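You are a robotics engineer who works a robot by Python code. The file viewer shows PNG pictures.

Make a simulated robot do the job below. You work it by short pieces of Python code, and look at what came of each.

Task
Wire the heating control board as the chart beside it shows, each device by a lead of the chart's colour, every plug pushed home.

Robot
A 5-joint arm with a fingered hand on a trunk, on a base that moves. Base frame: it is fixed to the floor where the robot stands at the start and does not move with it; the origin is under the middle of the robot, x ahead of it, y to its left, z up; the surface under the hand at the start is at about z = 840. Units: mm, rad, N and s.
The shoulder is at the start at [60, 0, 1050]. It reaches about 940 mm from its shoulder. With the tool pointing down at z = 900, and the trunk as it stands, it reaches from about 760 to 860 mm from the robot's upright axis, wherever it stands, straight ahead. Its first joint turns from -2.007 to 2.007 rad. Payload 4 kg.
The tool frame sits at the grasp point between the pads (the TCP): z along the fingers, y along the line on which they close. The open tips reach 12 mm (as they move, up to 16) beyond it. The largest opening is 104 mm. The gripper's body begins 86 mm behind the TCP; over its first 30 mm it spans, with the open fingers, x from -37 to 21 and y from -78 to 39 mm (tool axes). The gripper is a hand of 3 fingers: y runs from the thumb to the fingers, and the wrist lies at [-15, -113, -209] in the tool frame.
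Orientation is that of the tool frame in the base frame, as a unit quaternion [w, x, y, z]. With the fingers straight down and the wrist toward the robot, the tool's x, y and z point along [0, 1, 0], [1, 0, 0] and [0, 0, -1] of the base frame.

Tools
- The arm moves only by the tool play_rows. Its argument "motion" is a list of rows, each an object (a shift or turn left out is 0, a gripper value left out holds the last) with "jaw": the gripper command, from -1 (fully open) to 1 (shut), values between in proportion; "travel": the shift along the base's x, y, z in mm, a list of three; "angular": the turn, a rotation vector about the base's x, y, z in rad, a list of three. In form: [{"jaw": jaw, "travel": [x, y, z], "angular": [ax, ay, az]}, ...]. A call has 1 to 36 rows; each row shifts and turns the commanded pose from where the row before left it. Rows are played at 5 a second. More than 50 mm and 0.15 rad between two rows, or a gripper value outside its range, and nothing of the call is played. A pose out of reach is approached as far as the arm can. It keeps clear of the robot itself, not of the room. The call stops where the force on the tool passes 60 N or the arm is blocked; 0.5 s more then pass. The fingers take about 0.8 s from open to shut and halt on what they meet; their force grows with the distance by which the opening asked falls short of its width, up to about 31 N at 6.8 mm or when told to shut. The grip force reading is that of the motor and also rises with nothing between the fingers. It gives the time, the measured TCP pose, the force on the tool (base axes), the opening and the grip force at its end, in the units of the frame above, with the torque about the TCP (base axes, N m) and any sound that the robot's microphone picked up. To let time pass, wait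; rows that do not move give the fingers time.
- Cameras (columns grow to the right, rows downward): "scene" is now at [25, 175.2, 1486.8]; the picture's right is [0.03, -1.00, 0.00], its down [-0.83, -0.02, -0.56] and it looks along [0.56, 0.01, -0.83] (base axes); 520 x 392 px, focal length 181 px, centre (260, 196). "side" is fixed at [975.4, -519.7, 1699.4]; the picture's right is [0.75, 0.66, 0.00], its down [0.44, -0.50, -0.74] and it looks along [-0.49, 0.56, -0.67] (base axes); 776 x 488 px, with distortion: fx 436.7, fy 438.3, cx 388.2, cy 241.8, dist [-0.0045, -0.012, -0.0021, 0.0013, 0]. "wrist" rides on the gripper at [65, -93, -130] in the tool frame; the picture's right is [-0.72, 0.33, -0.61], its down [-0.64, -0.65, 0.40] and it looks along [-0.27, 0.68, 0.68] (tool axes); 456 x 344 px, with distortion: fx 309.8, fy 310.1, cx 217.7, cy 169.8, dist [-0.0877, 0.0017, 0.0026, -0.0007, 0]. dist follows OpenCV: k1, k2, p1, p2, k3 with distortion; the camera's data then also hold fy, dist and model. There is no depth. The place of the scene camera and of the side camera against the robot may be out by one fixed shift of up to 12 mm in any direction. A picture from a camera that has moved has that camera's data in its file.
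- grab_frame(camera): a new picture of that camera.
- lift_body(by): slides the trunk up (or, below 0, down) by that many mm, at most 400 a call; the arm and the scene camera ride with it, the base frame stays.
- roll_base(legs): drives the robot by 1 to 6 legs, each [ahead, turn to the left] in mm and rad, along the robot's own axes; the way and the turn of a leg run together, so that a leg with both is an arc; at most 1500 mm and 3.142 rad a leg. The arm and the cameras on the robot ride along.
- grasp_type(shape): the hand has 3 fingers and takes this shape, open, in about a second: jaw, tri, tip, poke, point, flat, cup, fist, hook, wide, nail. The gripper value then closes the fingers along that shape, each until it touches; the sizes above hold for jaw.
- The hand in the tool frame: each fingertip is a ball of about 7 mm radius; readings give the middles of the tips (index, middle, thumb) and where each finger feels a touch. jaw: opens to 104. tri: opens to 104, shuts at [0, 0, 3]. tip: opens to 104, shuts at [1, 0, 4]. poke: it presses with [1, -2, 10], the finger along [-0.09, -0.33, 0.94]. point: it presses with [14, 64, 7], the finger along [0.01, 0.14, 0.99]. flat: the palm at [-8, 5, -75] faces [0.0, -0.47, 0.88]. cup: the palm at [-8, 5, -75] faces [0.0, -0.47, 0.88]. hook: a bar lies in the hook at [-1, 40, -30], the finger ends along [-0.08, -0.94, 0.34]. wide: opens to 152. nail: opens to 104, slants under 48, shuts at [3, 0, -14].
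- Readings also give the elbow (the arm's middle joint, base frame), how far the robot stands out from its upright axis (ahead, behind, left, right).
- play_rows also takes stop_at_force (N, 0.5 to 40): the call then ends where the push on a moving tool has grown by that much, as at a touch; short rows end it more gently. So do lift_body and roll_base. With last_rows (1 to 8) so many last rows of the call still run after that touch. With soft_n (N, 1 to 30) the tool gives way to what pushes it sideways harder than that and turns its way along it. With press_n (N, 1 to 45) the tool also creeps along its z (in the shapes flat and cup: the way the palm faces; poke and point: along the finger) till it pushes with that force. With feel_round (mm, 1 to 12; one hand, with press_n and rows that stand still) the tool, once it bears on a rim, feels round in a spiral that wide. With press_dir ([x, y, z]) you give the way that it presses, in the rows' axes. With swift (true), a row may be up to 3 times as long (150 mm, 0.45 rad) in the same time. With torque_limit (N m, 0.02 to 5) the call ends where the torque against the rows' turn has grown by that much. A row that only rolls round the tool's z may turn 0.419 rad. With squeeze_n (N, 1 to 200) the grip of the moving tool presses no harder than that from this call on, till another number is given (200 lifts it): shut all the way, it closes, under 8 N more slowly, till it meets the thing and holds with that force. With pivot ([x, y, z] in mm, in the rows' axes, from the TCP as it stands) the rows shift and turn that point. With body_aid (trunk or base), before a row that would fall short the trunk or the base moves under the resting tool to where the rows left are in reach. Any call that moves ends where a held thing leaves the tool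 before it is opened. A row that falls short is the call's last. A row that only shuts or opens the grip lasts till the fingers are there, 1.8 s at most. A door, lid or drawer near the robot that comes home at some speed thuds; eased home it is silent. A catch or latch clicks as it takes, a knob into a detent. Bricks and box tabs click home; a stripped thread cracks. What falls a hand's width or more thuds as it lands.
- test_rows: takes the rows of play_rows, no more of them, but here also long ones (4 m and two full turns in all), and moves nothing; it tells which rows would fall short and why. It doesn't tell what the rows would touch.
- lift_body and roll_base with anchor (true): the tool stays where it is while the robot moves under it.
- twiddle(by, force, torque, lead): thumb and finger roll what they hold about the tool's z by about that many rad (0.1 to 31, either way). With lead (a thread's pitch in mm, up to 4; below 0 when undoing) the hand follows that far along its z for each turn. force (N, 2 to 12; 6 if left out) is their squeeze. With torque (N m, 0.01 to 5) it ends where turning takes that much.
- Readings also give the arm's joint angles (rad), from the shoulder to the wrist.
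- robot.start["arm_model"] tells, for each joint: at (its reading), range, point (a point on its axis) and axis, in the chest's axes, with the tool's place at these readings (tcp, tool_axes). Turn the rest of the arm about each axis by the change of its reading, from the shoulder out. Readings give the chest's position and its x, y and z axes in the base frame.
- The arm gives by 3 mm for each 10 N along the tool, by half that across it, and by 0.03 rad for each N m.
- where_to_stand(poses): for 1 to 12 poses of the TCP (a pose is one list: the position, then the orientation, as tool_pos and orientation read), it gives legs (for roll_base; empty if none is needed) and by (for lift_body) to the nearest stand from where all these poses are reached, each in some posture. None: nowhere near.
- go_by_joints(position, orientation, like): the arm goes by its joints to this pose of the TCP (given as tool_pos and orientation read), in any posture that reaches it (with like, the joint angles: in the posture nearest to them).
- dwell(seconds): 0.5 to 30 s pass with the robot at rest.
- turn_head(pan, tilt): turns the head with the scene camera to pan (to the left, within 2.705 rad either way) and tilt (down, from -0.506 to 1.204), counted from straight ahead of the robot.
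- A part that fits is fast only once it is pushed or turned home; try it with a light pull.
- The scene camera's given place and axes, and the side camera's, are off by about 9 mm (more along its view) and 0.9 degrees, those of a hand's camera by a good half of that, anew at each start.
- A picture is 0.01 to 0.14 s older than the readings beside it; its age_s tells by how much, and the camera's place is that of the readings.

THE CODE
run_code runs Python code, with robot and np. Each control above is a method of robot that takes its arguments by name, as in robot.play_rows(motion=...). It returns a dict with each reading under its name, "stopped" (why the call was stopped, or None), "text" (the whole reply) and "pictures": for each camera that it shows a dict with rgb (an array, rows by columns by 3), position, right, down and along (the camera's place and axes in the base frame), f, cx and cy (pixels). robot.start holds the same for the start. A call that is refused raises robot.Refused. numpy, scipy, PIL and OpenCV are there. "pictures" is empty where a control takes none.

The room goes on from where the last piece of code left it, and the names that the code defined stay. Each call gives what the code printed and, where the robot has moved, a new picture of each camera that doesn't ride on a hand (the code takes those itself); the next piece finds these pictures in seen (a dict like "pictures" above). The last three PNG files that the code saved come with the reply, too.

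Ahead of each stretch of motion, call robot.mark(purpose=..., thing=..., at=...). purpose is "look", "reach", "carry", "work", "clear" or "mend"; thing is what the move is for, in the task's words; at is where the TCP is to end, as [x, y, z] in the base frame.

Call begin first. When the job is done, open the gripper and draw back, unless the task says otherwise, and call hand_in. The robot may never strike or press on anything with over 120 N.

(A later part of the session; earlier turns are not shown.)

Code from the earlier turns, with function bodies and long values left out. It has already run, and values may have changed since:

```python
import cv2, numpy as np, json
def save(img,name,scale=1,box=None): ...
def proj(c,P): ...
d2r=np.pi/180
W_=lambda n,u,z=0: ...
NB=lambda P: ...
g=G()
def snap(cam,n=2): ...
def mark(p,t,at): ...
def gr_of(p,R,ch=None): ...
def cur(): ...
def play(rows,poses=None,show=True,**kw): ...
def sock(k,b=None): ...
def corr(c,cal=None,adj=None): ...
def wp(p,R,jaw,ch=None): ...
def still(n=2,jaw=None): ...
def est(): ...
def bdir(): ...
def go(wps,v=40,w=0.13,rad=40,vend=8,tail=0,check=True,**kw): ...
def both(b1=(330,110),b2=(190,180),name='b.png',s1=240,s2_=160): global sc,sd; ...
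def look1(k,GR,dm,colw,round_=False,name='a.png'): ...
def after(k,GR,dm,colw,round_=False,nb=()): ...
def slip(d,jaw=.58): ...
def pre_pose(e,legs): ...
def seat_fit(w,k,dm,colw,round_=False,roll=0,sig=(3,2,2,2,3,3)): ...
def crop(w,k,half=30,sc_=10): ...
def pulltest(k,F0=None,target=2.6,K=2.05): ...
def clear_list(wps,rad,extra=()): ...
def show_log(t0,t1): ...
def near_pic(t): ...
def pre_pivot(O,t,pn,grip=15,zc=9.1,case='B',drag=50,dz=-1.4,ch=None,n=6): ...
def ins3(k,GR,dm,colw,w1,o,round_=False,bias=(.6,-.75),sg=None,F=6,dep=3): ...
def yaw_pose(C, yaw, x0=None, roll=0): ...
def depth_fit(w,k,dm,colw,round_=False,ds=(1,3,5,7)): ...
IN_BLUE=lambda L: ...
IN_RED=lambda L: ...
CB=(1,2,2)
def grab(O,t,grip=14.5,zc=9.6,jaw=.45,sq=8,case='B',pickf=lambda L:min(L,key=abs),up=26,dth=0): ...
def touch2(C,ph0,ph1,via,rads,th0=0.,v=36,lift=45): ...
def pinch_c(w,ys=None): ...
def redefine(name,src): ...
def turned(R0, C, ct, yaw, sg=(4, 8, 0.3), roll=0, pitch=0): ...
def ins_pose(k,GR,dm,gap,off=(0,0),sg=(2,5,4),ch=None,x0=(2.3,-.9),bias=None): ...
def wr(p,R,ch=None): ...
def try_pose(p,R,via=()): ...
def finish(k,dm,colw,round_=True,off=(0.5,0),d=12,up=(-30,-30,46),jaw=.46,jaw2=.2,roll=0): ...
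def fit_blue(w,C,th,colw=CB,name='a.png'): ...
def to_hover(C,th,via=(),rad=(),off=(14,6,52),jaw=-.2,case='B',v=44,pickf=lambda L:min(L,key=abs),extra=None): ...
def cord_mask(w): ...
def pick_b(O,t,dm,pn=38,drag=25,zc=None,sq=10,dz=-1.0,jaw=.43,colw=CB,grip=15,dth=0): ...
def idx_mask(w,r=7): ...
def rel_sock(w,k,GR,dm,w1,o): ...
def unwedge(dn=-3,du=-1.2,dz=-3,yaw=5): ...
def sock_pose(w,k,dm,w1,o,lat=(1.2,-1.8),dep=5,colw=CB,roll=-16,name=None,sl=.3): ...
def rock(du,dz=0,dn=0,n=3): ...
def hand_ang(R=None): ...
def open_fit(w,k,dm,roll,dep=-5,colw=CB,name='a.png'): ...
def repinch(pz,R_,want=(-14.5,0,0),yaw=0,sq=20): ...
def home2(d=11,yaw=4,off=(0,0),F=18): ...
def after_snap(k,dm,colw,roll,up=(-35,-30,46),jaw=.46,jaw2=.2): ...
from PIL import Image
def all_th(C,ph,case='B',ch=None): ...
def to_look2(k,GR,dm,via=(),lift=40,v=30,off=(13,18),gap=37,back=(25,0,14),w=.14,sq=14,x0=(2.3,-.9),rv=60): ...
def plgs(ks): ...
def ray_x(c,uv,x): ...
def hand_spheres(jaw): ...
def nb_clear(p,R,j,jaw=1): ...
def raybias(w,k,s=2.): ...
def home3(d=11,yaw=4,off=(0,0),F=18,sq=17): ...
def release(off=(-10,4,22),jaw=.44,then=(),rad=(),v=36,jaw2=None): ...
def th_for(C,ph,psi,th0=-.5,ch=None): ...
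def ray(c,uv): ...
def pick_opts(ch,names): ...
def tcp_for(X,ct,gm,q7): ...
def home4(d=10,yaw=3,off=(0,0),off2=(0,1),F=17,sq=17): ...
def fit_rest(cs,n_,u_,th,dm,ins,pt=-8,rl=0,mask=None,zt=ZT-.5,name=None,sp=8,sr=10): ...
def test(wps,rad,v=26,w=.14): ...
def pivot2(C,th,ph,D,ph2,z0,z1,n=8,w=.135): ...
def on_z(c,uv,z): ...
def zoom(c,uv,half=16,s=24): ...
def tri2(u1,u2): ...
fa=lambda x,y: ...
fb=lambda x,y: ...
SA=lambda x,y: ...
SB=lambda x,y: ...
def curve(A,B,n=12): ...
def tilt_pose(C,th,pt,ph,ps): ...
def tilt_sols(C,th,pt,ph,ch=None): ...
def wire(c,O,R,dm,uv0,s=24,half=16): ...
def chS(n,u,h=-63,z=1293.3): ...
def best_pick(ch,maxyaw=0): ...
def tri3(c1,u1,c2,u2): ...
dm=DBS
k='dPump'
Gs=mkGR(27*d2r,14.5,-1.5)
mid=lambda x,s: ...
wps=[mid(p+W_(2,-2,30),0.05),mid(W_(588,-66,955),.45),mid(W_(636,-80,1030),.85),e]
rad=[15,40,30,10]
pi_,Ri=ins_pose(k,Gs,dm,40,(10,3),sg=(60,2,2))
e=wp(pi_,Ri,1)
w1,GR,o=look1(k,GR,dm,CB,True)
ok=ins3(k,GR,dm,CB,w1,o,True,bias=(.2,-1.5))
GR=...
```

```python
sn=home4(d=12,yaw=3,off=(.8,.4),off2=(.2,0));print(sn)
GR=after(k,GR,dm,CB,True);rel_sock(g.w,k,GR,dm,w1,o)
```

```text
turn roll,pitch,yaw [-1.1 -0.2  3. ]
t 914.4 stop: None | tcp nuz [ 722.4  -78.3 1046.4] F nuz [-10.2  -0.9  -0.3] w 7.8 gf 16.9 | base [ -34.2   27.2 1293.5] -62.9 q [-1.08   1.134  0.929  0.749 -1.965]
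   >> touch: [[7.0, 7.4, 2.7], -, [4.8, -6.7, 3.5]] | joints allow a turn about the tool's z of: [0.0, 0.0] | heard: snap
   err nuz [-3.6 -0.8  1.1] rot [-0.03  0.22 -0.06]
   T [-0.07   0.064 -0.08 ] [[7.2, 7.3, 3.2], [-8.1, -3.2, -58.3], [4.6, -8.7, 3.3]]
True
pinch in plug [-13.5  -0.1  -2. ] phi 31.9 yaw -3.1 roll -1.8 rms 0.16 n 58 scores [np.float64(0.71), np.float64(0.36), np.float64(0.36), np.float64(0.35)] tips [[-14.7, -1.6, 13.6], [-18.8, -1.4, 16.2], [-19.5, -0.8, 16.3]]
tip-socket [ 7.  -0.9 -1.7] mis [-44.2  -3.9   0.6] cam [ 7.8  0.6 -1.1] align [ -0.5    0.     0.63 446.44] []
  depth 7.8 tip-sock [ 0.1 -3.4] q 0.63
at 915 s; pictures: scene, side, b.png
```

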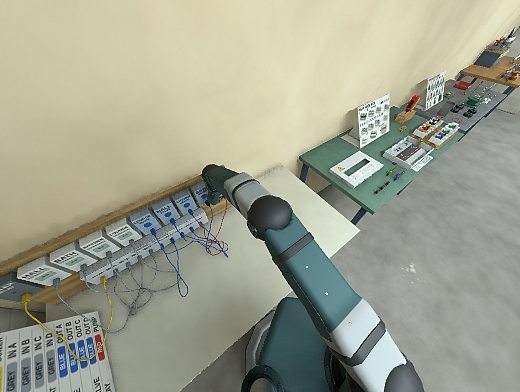

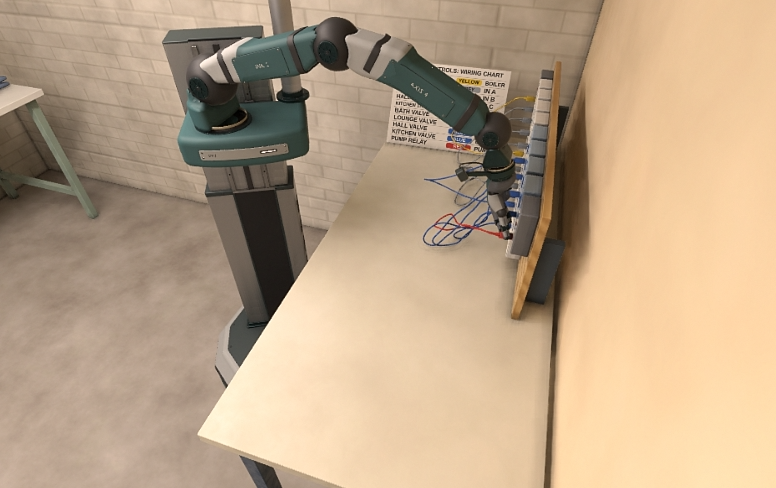

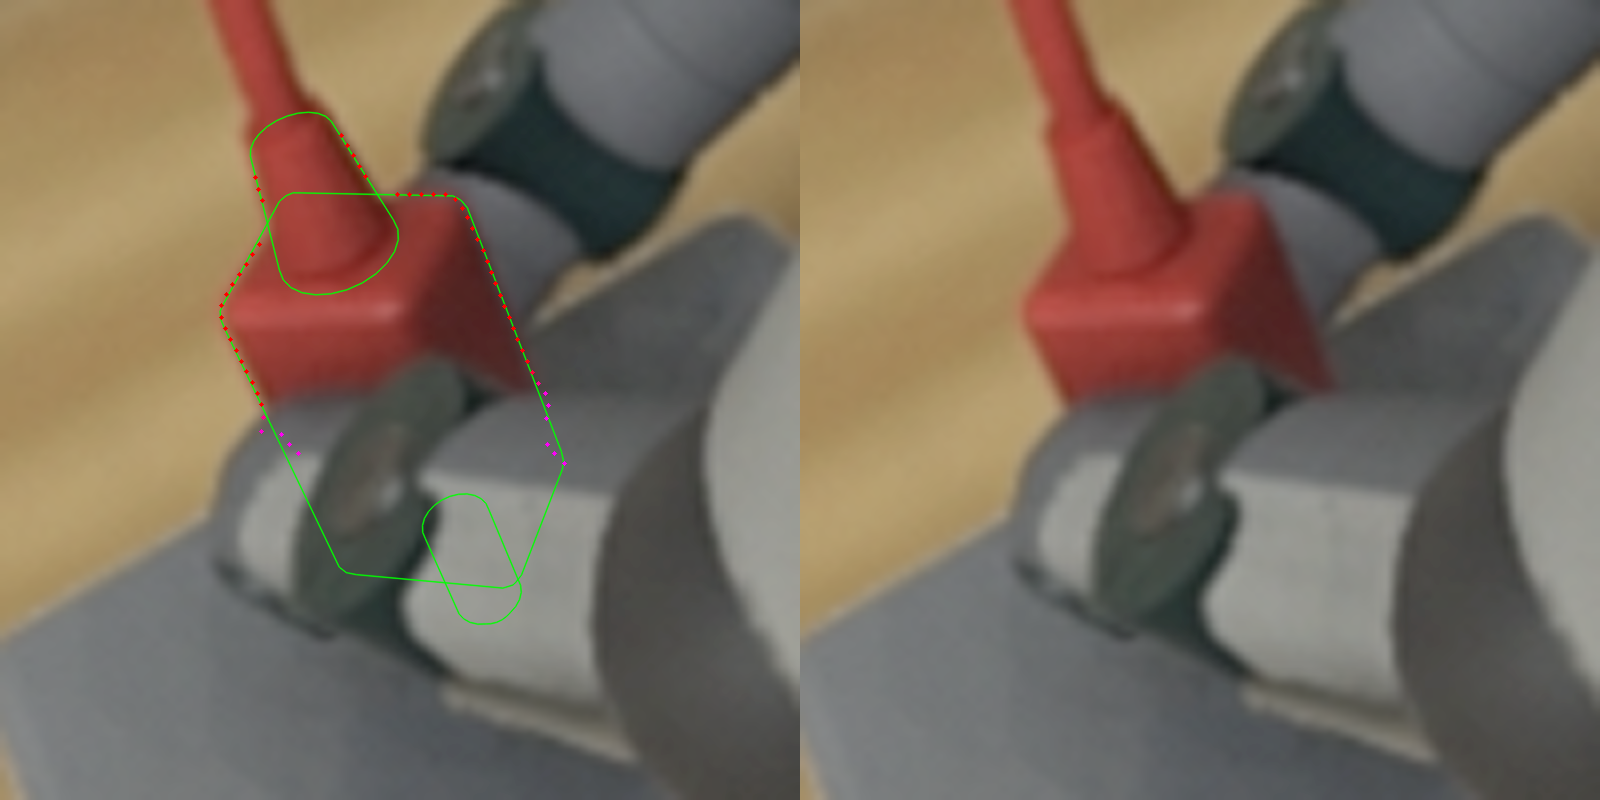

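```python
p,R=est();gm,q7,_=gr_of(p,R)
r=go([(p-bdir()*9.5,gm,q7,1)],v=5,vend=3,tail=2)
GR=after(k,GR,dm,CB,True);rel_sock(g.w,k,GR,dm,w1,o)
```

```text
t 915.9 stop: None | tcp nuz [ 719.4  -77.8 1048.6] F nuz [ 8.  -3.   3.4] w 7.8 gf 17.0 | base [ -32.5   27.7 1293. ] -62.9 q [-1.08   1.103  0.981  0.712 -1.969]
   >> mean force: [7.94, 0.77, 0.78] | touch: [[8.4, 6.5, 3.2], -, [4.1, -5.8, 3.3]] | joints allow a turn about the tool's z of: [0.0, 0.0]
   err nuz [ 4.7 -0.1  2.8] rot [-0.07 -0.56  0.28]
pinch in plug [-15.2   0.1  -1.5] phi 31.2 yaw -1.0 roll -7.8 rms 0.18 n 59 scores [np.float64(0.69), np.float64(0.68), np.float64(0.68), np.float64(0.66)] tips [[-15.8, -0.7, 14.1], [-15.7, -0.5, 14.2], [-15.8, -0.5, 14.3]]
tip-socket [5.2 0.5 0. ] mis [-50.2  -3.1   3.1] cam [ 5.5  1.  -1.4] align [ -0.5   -4.     0.45 446.  ] []
  depth 5.5 tip-sock [0.4 0.3] q 0.45
at 916 s; pictures: scene, side, b.png
```

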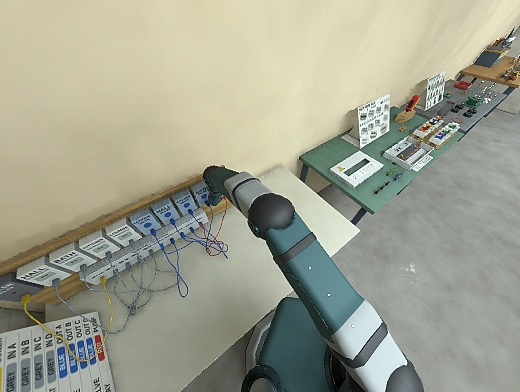

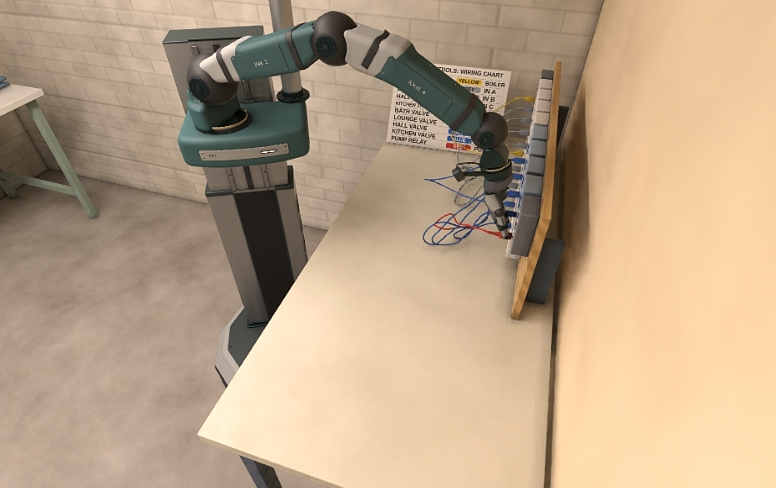

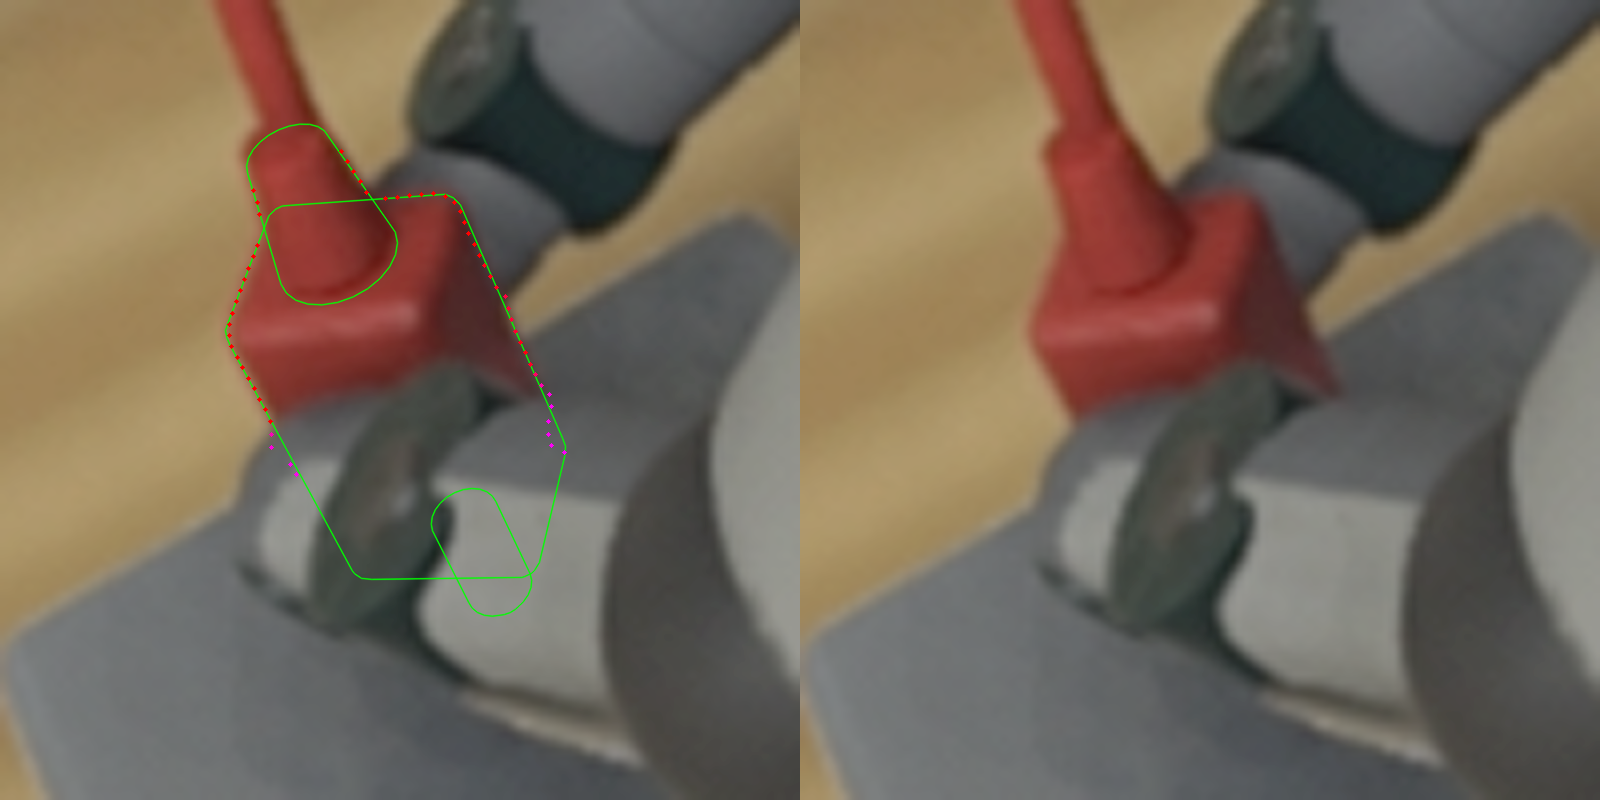

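```python
print(g.r['fingertips'],g.r['text'][-300:])
a=seat_fit(g.w,k,dm,CB,True,roll=-47*d2r,sig=(4,1,1,3,2,2));Image.fromarray(a).save('a.png')
sd=snap('side',3);im,_=zoom(sd,proj(corr(sd),sock(k))[0],half=20,s=20);Image.fromarray(im).save('b.png')
```

```text
[[7.4, 8.1, 2.8], [-8.1, -3.2, -58.3], [4.5, -8.6, 1.4]]  [0.0, 0.0]
trunk travel left (down, up): [-806.0, 184.0]
robot x, y, heading: [-42.8, 10.1, -0.673]
stands out: [455.0, 286.0, 648.0, 326.0]
chest position: [-41.0, 11.9, 1293.0]
chest axes: [[0.7801, -0.6257, -0.0004], [0.6257, 0.7801, -0.0005], [0.0006, 0.0001, 1.0]]
head pan, tilt: [0.45, 0.902]
dPump offset [-3.1  0.5  0.3 -2.  -0.6  0.2] rms 0.20
at 916 s; pictures: a.png, b.png
```

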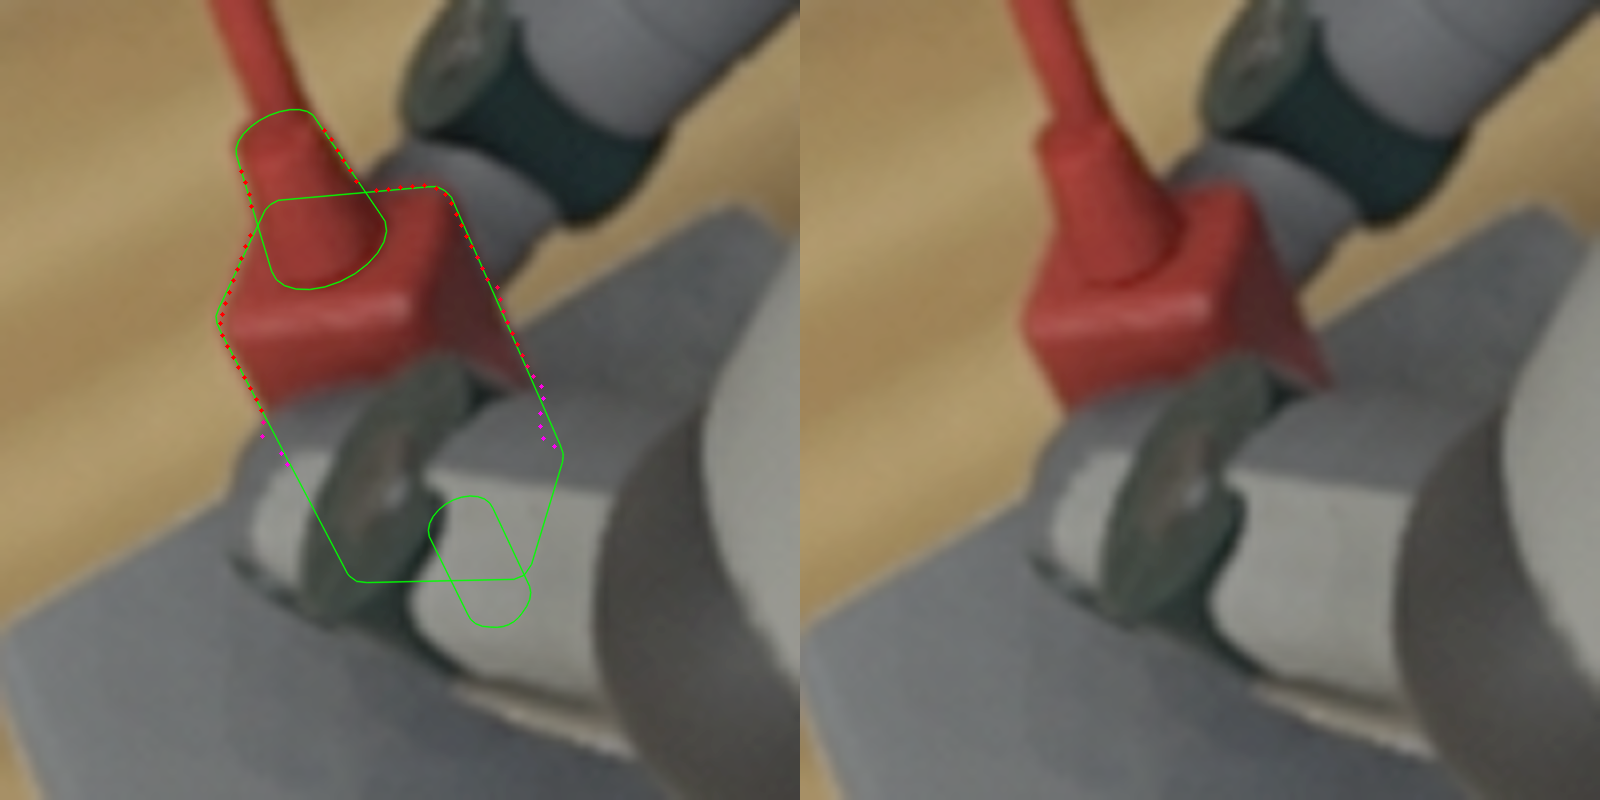

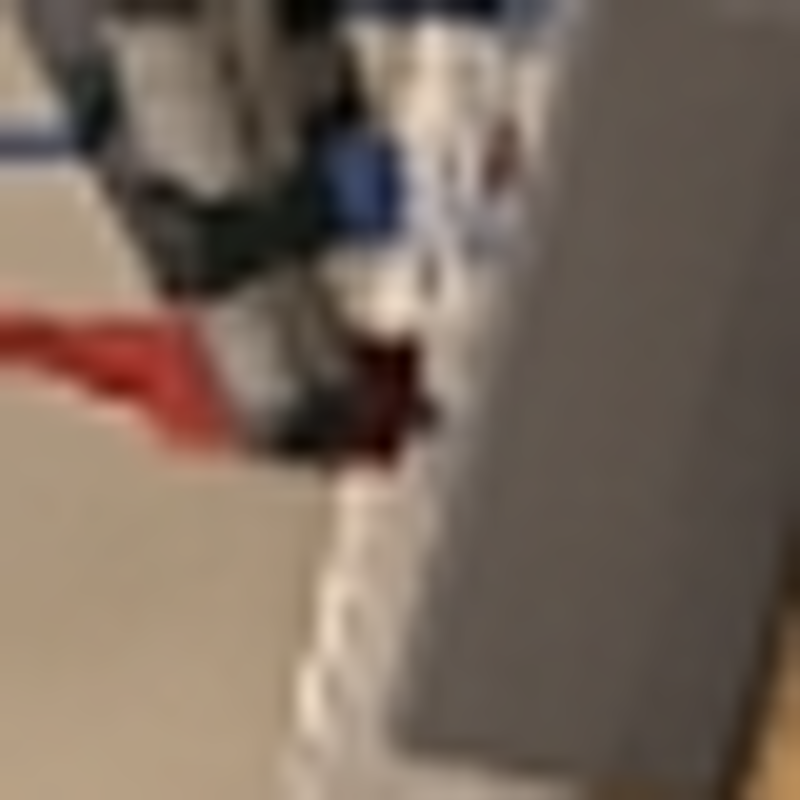

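```python
mark('mend',g.thing,cur()[0]+bdir()*4)
v=(bdir()*10.5+W_(0,-.6,-.3))/4
r=play([{'travel':v.tolist(),'jaw':1}]*4);g.cmd=None
print('snap' in r['text'],r['fingertips'])
GR=after(k,GR,dm,CB,True);a=seat_fit(g.w,k,dm,CB,True,roll=-45*d2r,sig=(4,1,1,3,2,2))
sd=snap('side',3);im,_=zoom(sd,proj(corr(sd),sock(k))[0],half=20,s=20);Image.fromarray(im).save('c.png')
```

```text
t 917.5 stop: None | tcp nuz [ 723.2  -76.3 1046.8] F nuz [-8.6 -1.   3.5] w 7.0 gf 17.0 | base [ -34.    27.5 1293.6] -62.9 q [-1.082  1.136  0.92   0.754 -1.967]
   >> touch: [[4.7, 8.0, 3.2], -, [6.2, -5.6, 2.6]] | joints allow a turn about the tool's z of: [0.0, 0.0]
False [[5.2, 8.8, 4.1], [-8.1, -3.2, -58.3], [6.8, -7.9, 2.3]]
pinch in plug [-11.4  -0.   -0.8] phi 30.7 yaw -3.7 roll -2.2 rms 0.14 n 65 scores [np.float64(0.72), np.float64(0.72), np.float64(0.7), np.float64(0.37)] tips [[-12.6, -1.1, 13.0], [-12.4, -0.8, 13.2], [-12.3, -0.7, 13.3]]
tip-socket [ 5.6  1.1 -1.9] mis [-44.5  -2.7   0.7] cam [ 7. -0. -1.] align [ -0.75   0.25   0.66 418.88] []
dPump offset [-2.   0.1 -0.1  0.1  0.3 -0.7] rms 0.11
at 918 s; pictures: scene, side, b.png, c.png
```

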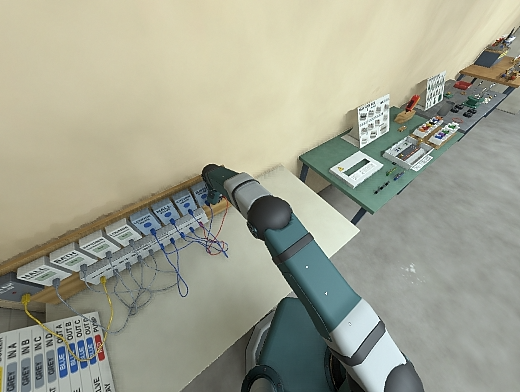

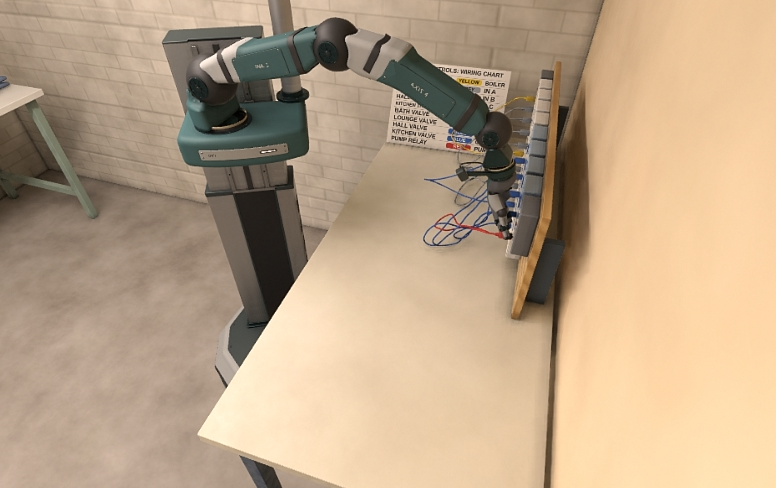

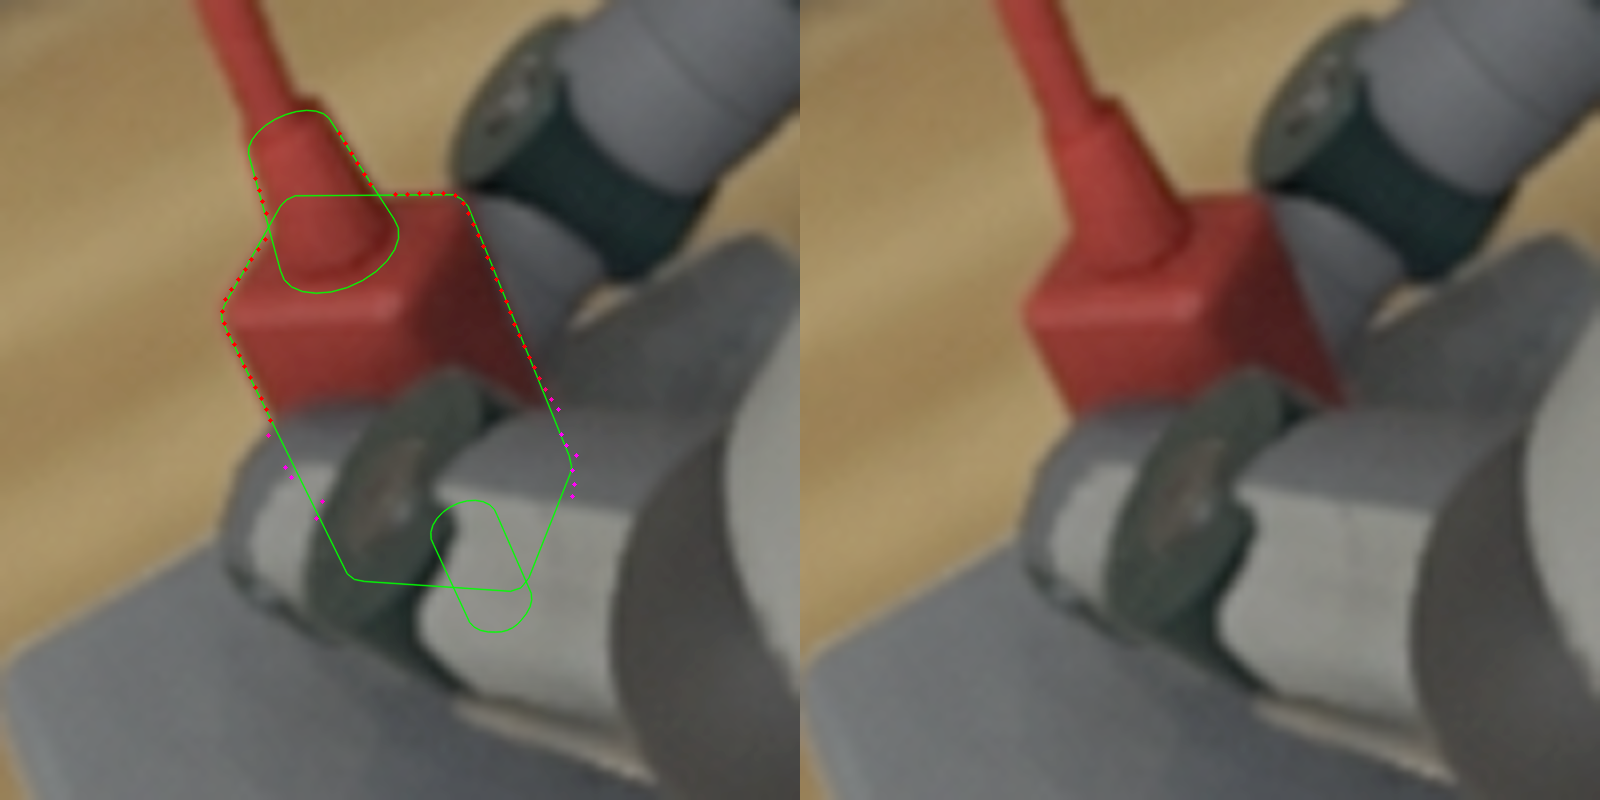

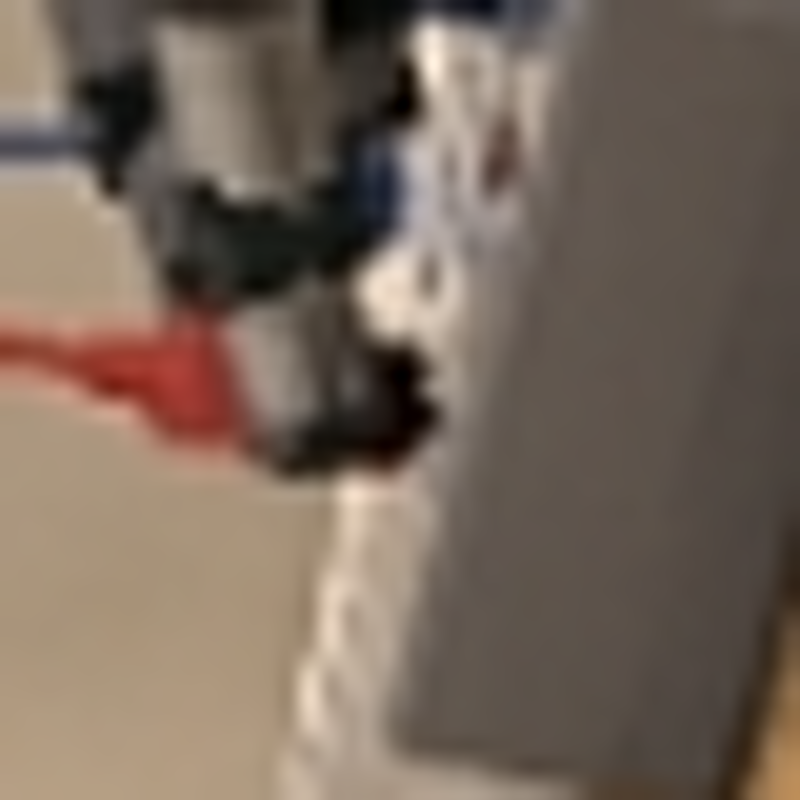

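```python
r=play([{'travel':(bdir()*1.2+W_(0,-.4,.9)).tolist(),'jaw':1},{'travel':(bdir()*1.5+W_(0,-.3,.4)).tolist(),'jaw':1},{'travel':(bdir()*1.3).tolist(),'jaw':1}]);g.cmd=None
print('snap' in r['text'],r['fingertips'])
GR=after(k,GR,dm,CB,True);a=seat_fit(g.w,k,dm,CB,True,roll=-45*d2r,sig=(4,1,1,3,2,2))
sd=snap('side',3);im,_=zoom(sd,proj(corr(sd),sock(k))[0],half=20,s=20);Image.fromarray(im).save('c.png')
```

```text
t 918.5 stop: None | tcp nuz [ 725.4  -78.5 1047.9] F nuz [-13.5  -0.1   3.5] w 8.4 gf 17.3 | base [ -35.5   28.1 1293.4] -62.9 q [-1.08   1.154  0.885  0.773 -1.967]
   >> touch: [[7.7, 6.3, 3.5], -, [7.2, -6.2, 2.7]] | joints allow a turn about the tool's z of: [0.0, 0.0]
False [[7.8, 9.3, 3.0], [-8.1, -3.2, -58.3], [6.8, -7.9, 2.3]]
pinch in plug [-11.9  -0.2  -1.8] phi 29.0 yaw -2.7 roll -4.0 rms 0.14 n 66 scores [np.float64(0.73), np.float64(0.73), np.float64(0.73), np.float64(0.73)] tips [[-12.2, -0.9, 11.7], [-12.1, -0.8, 11.7], [-12.1, -0.7, 11.8]]
tip-socket [ 6.8 -0.4 -0.2] mis [-46.3  -1.4   2.1] cam [ 9.4 -1.   0.4] align [  2.25   1.25   0.61 375.06] []
dPump offset [ 0.9 -0.7 -0.7 -0.4 -0.9  0.8] rms 0.11
at 918 s; pictures: scene, side, b.png, c.png
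```

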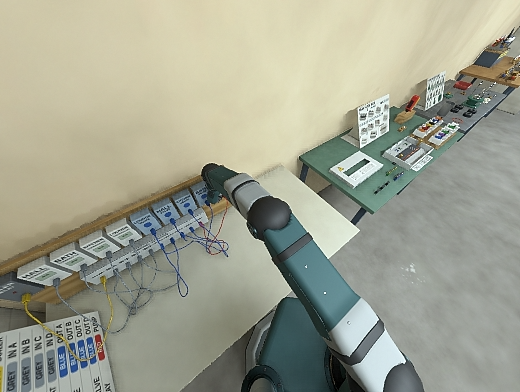

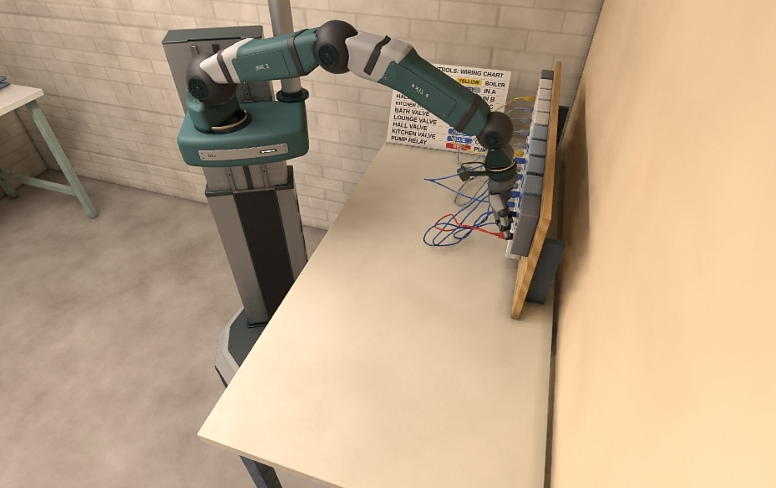

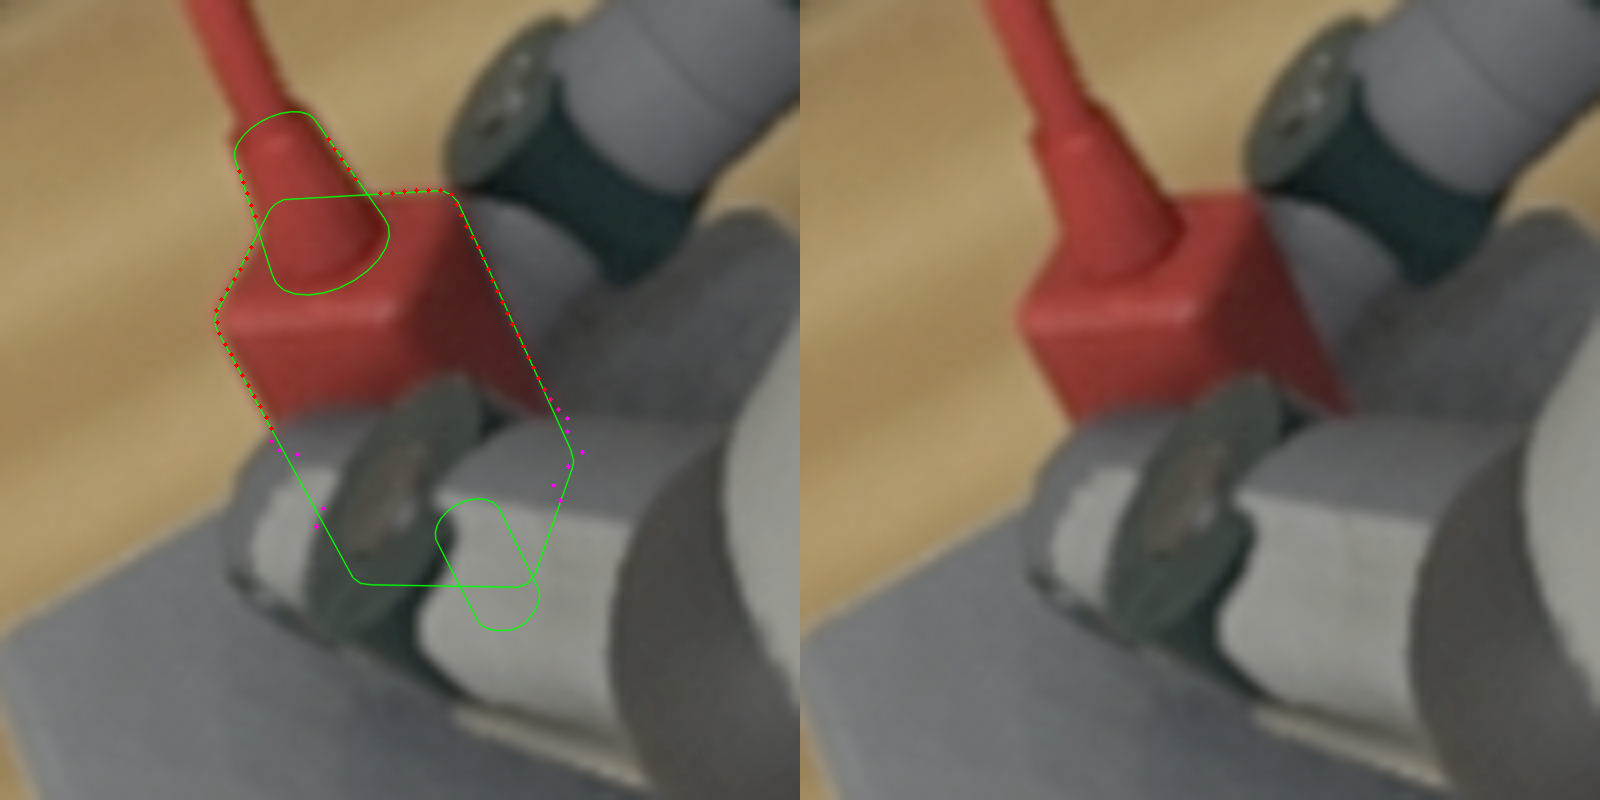

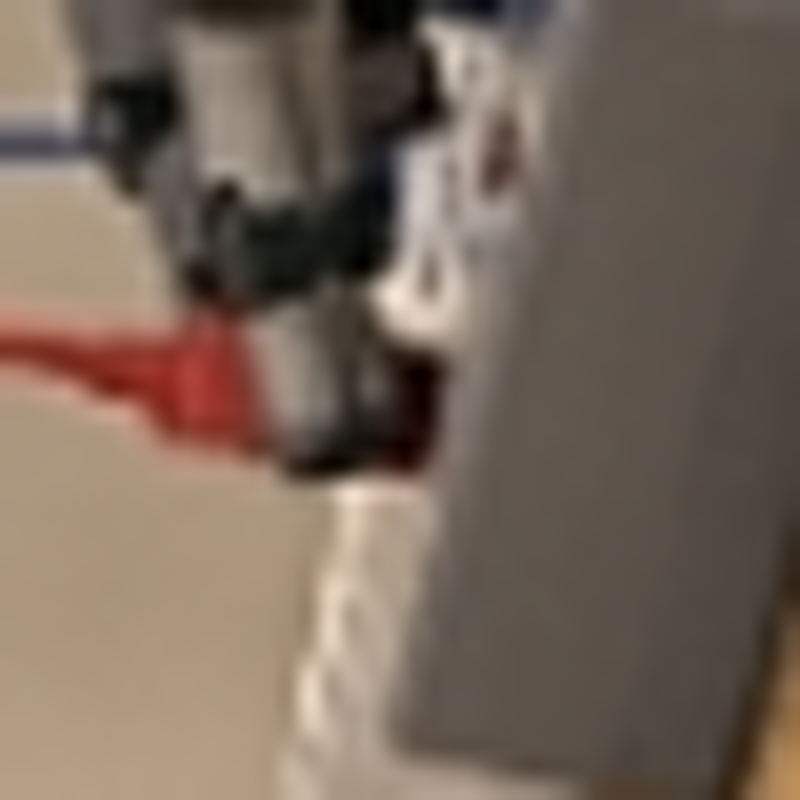

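```python
r=play([{'travel':(bdir()*.3+W_(0,0,1.1)).tolist(),'jaw':1},{'travel':(bdir()*.7+W_(0,0,1.0)).tolist(),'jaw':1}]+still(2,1));g.cmd=None
print('snap' in r['text'],r['fingertips'],NB(np.array(r['mean force'])).round(1) if 'mean force' in r else '')
GR=after(k,GR,dm,CB,True);a=seat_fit(g.w,k,dm,CB,True,roll=-45*d2r,sig=(4,1,1,3,2,2))
sd=snap('side',3);im,_=zoom(sd,proj(corr(sd),sock(k))[0],half=20,s=20);Image.fromarray(im).save('c.png')
```

```text
t 919.3 stop: None | tcp nuz [ 726.   -78.5 1048.1] F nuz [-17.2  -1.   -1.1] w 7.8 gf 17.1 | base [ -35.5   28.  1293.3] -62.9 q [-1.079  1.157  0.876  0.785 -1.969]
   >> mean force: [-15.77, -7.34, -0.61] | touch: [[1.2, 7.8, 3.4], -, [5.8, -4.6, 1.6]] | joints allow a turn about the tool's z of: [0.0, 0.0]
False [[0.7, 10.4, 2.6], [-8.1, -3.2, -58.3], [6.1, -7.6, 1.6]] [-17.4  -0.2  -0.6]
pinch in plug [-9.7 -0.2 -0. ] phi 30.9 yaw -3.1 roll -1.1 rms 0.14 n 64 scores [np.float64(0.75), np.float64(0.74), np.float64(0.74), np.float64(0.73)] tips [[-13.1, -0.2, 12.1], [-12.9, -0.0, 12.2], [-13.1, -0.3, 12.1]]
tip-socket [ 8.2  0.3 -0.6] mis [-43.5  -3.4   1.3] cam [9.3 0.1 0. ] align [ -0.75   1.25   0.7  388.31] []
dPump offset [ 0.9 -0.1  0.4  1.1  0.5  0. ] rms 0.12
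at 919 s; pictures: scene, side, b.png, c.png
```

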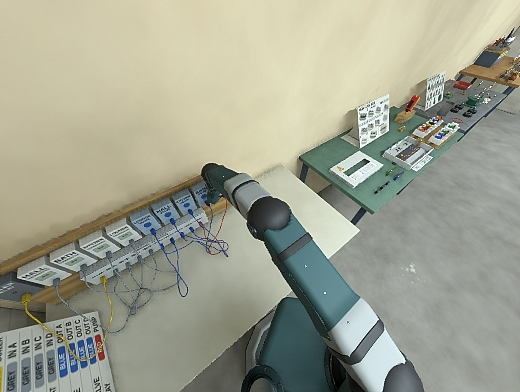

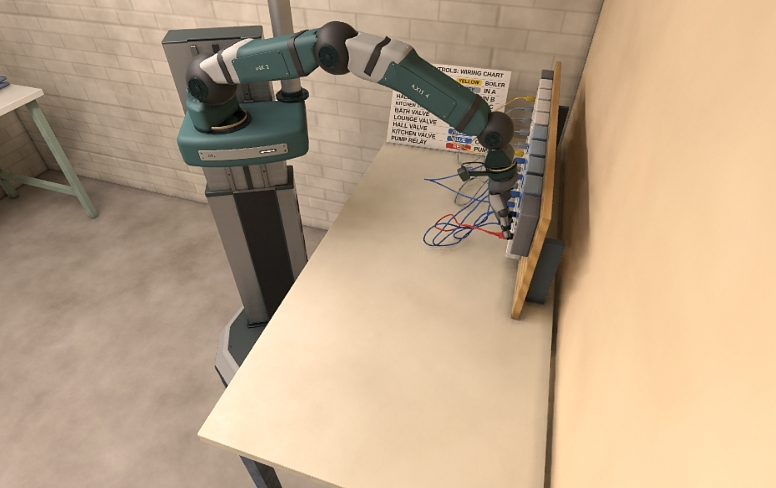

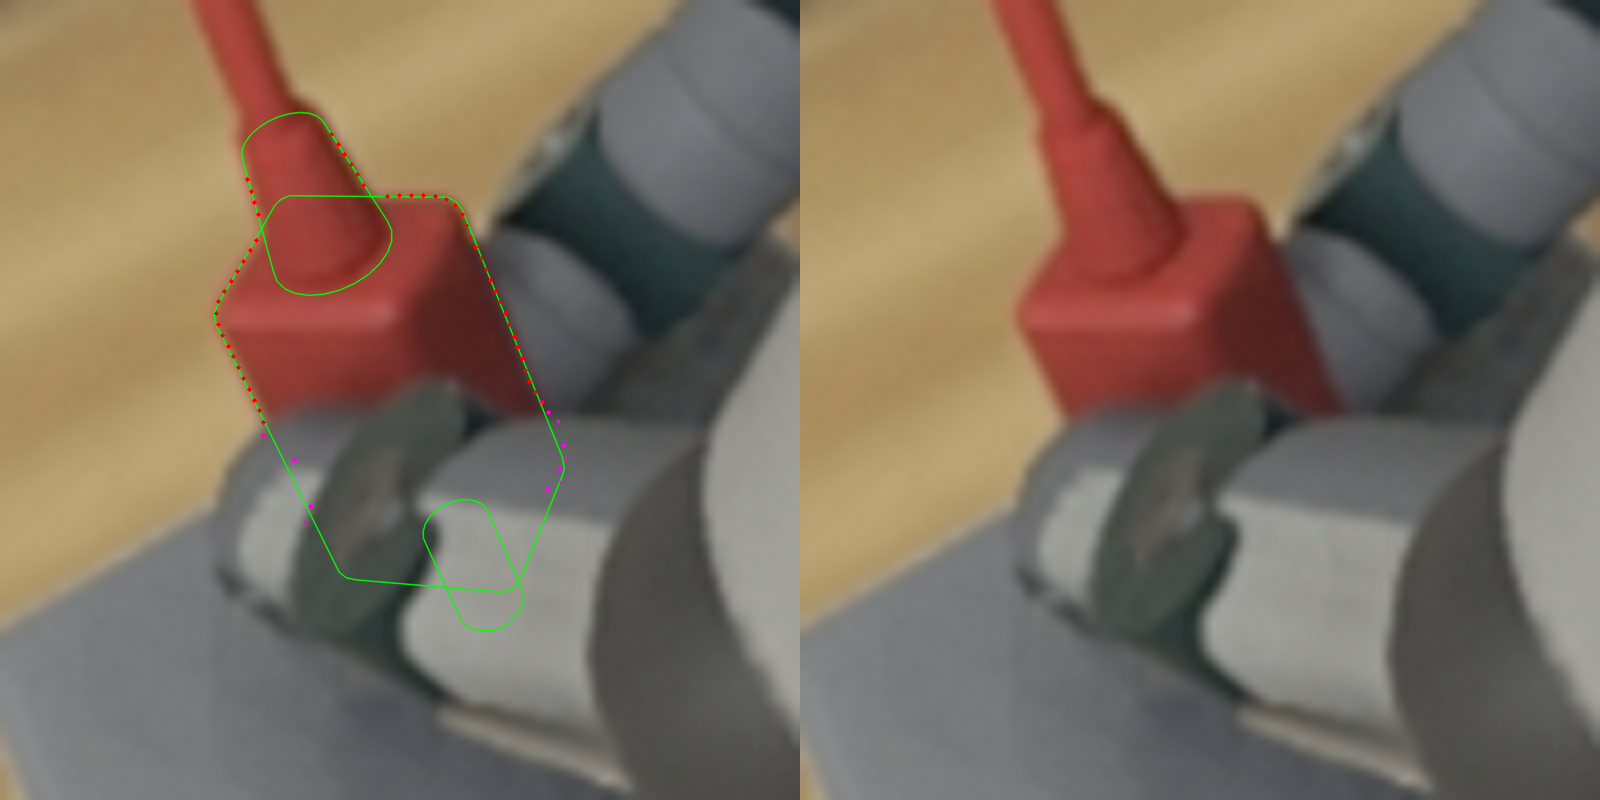

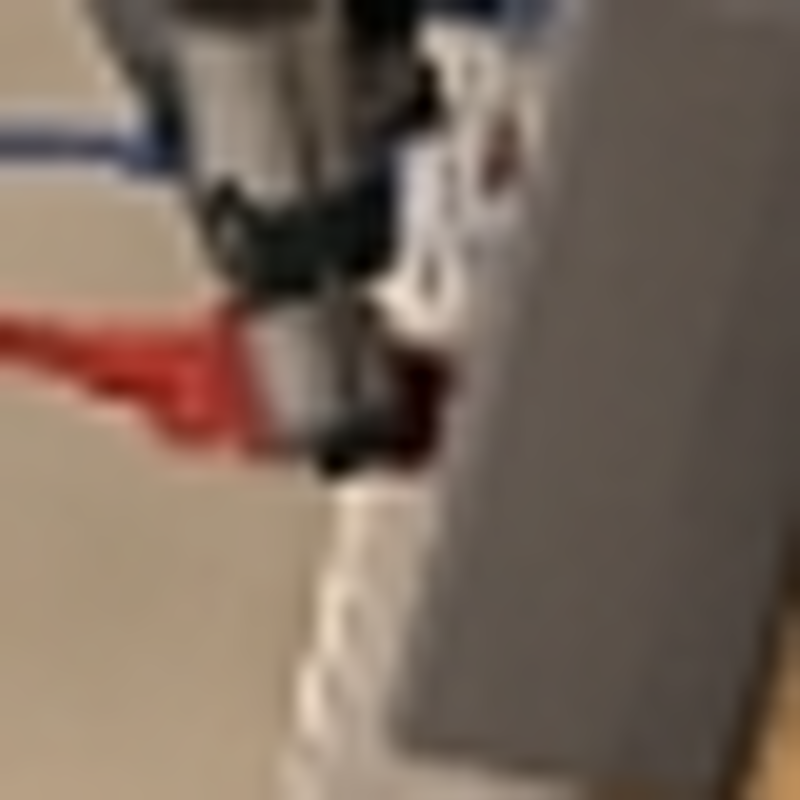

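```python
r=play([{'travel':(-bdir()*4.2).tolist(),'jaw':1}]*2+still(2,1));g.cmd=None
print(NB(np.array(r['mean force'])).round(1))
```

```text
t 920.2 stop: None | tcp nuz [ 722.6  -78.2 1048.1] F nuz [-2.1 -2.1 -0.6] w 7.5 gf 17.2 | base [ -32.3   26.9 1293.8] -62.9 q [-1.079  1.129  0.929  0.75  -1.969]
   >> mean force: [-2.0, -2.23, -1.63] | touch: [[0.8, 7.6, 3.0], -, [5.0, -4.4, 2.1]] | joints allow a turn about the tool's z of: [0.0, 0.0]
[-2.7 -1.2 -1.6]
at 920 s; pictures: scene, side
```

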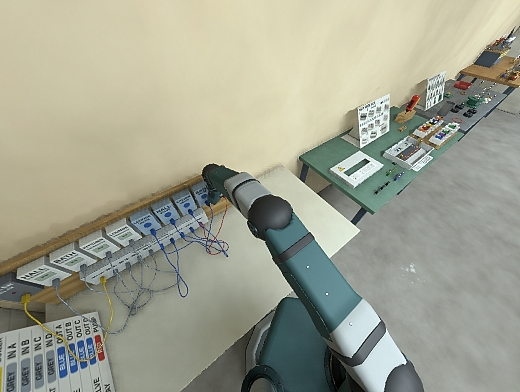

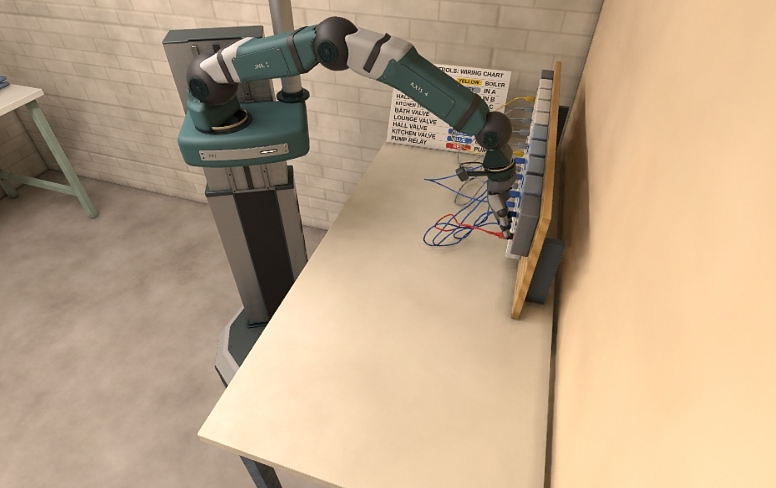

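```python
r=play([{'jaw':.52},{'travel':(-bdir()*3).tolist(),'jaw':.52},{'travel':(-bdir()*3+W_(0,0,-.8)).tolist(),'jaw':.52}],squeeze_n=12);g.cmd=None
w=snap('wrist',1)
pz,O_,R_=open_fit(w,k,dm,-44,dep=0)
a=seat_fit(w,k,dm,CB,True,roll=-44*d2r,sig=(4,1,1,5,2,2))
sd=snap('side',3);im,_=zoom(sd,proj(corr(sd),sock(k))[0],half=20,s=20);Image.fromarray(im).save('c.png')
```

```text
t 921.9 stop: None | tcp nuz [ 718.6  -77.8 1048.6] F nuz [-0.5  0.2 -1.2] w 24.7 gf 0.0 | base [ -32.1   27.3 1293.7] -62.9 q [-1.08   1.107  0.976  0.723 -1.969]
   >> joints allow a turn about the tool's z of: [0.0, 0.0]
front-socket [ 0.4 -0.5  1. ] roll -42.0 pitch 1.1 yaw -0.5 rms 0.17 n 77 pinch in plug [-14.3  -1.2   0.9]
dPump offset [ 0.6 -0.4 -0.1  1.5  0.3  0. ] rms 0.12
at 922 s; pictures: scene, side, a.png, c.png
```

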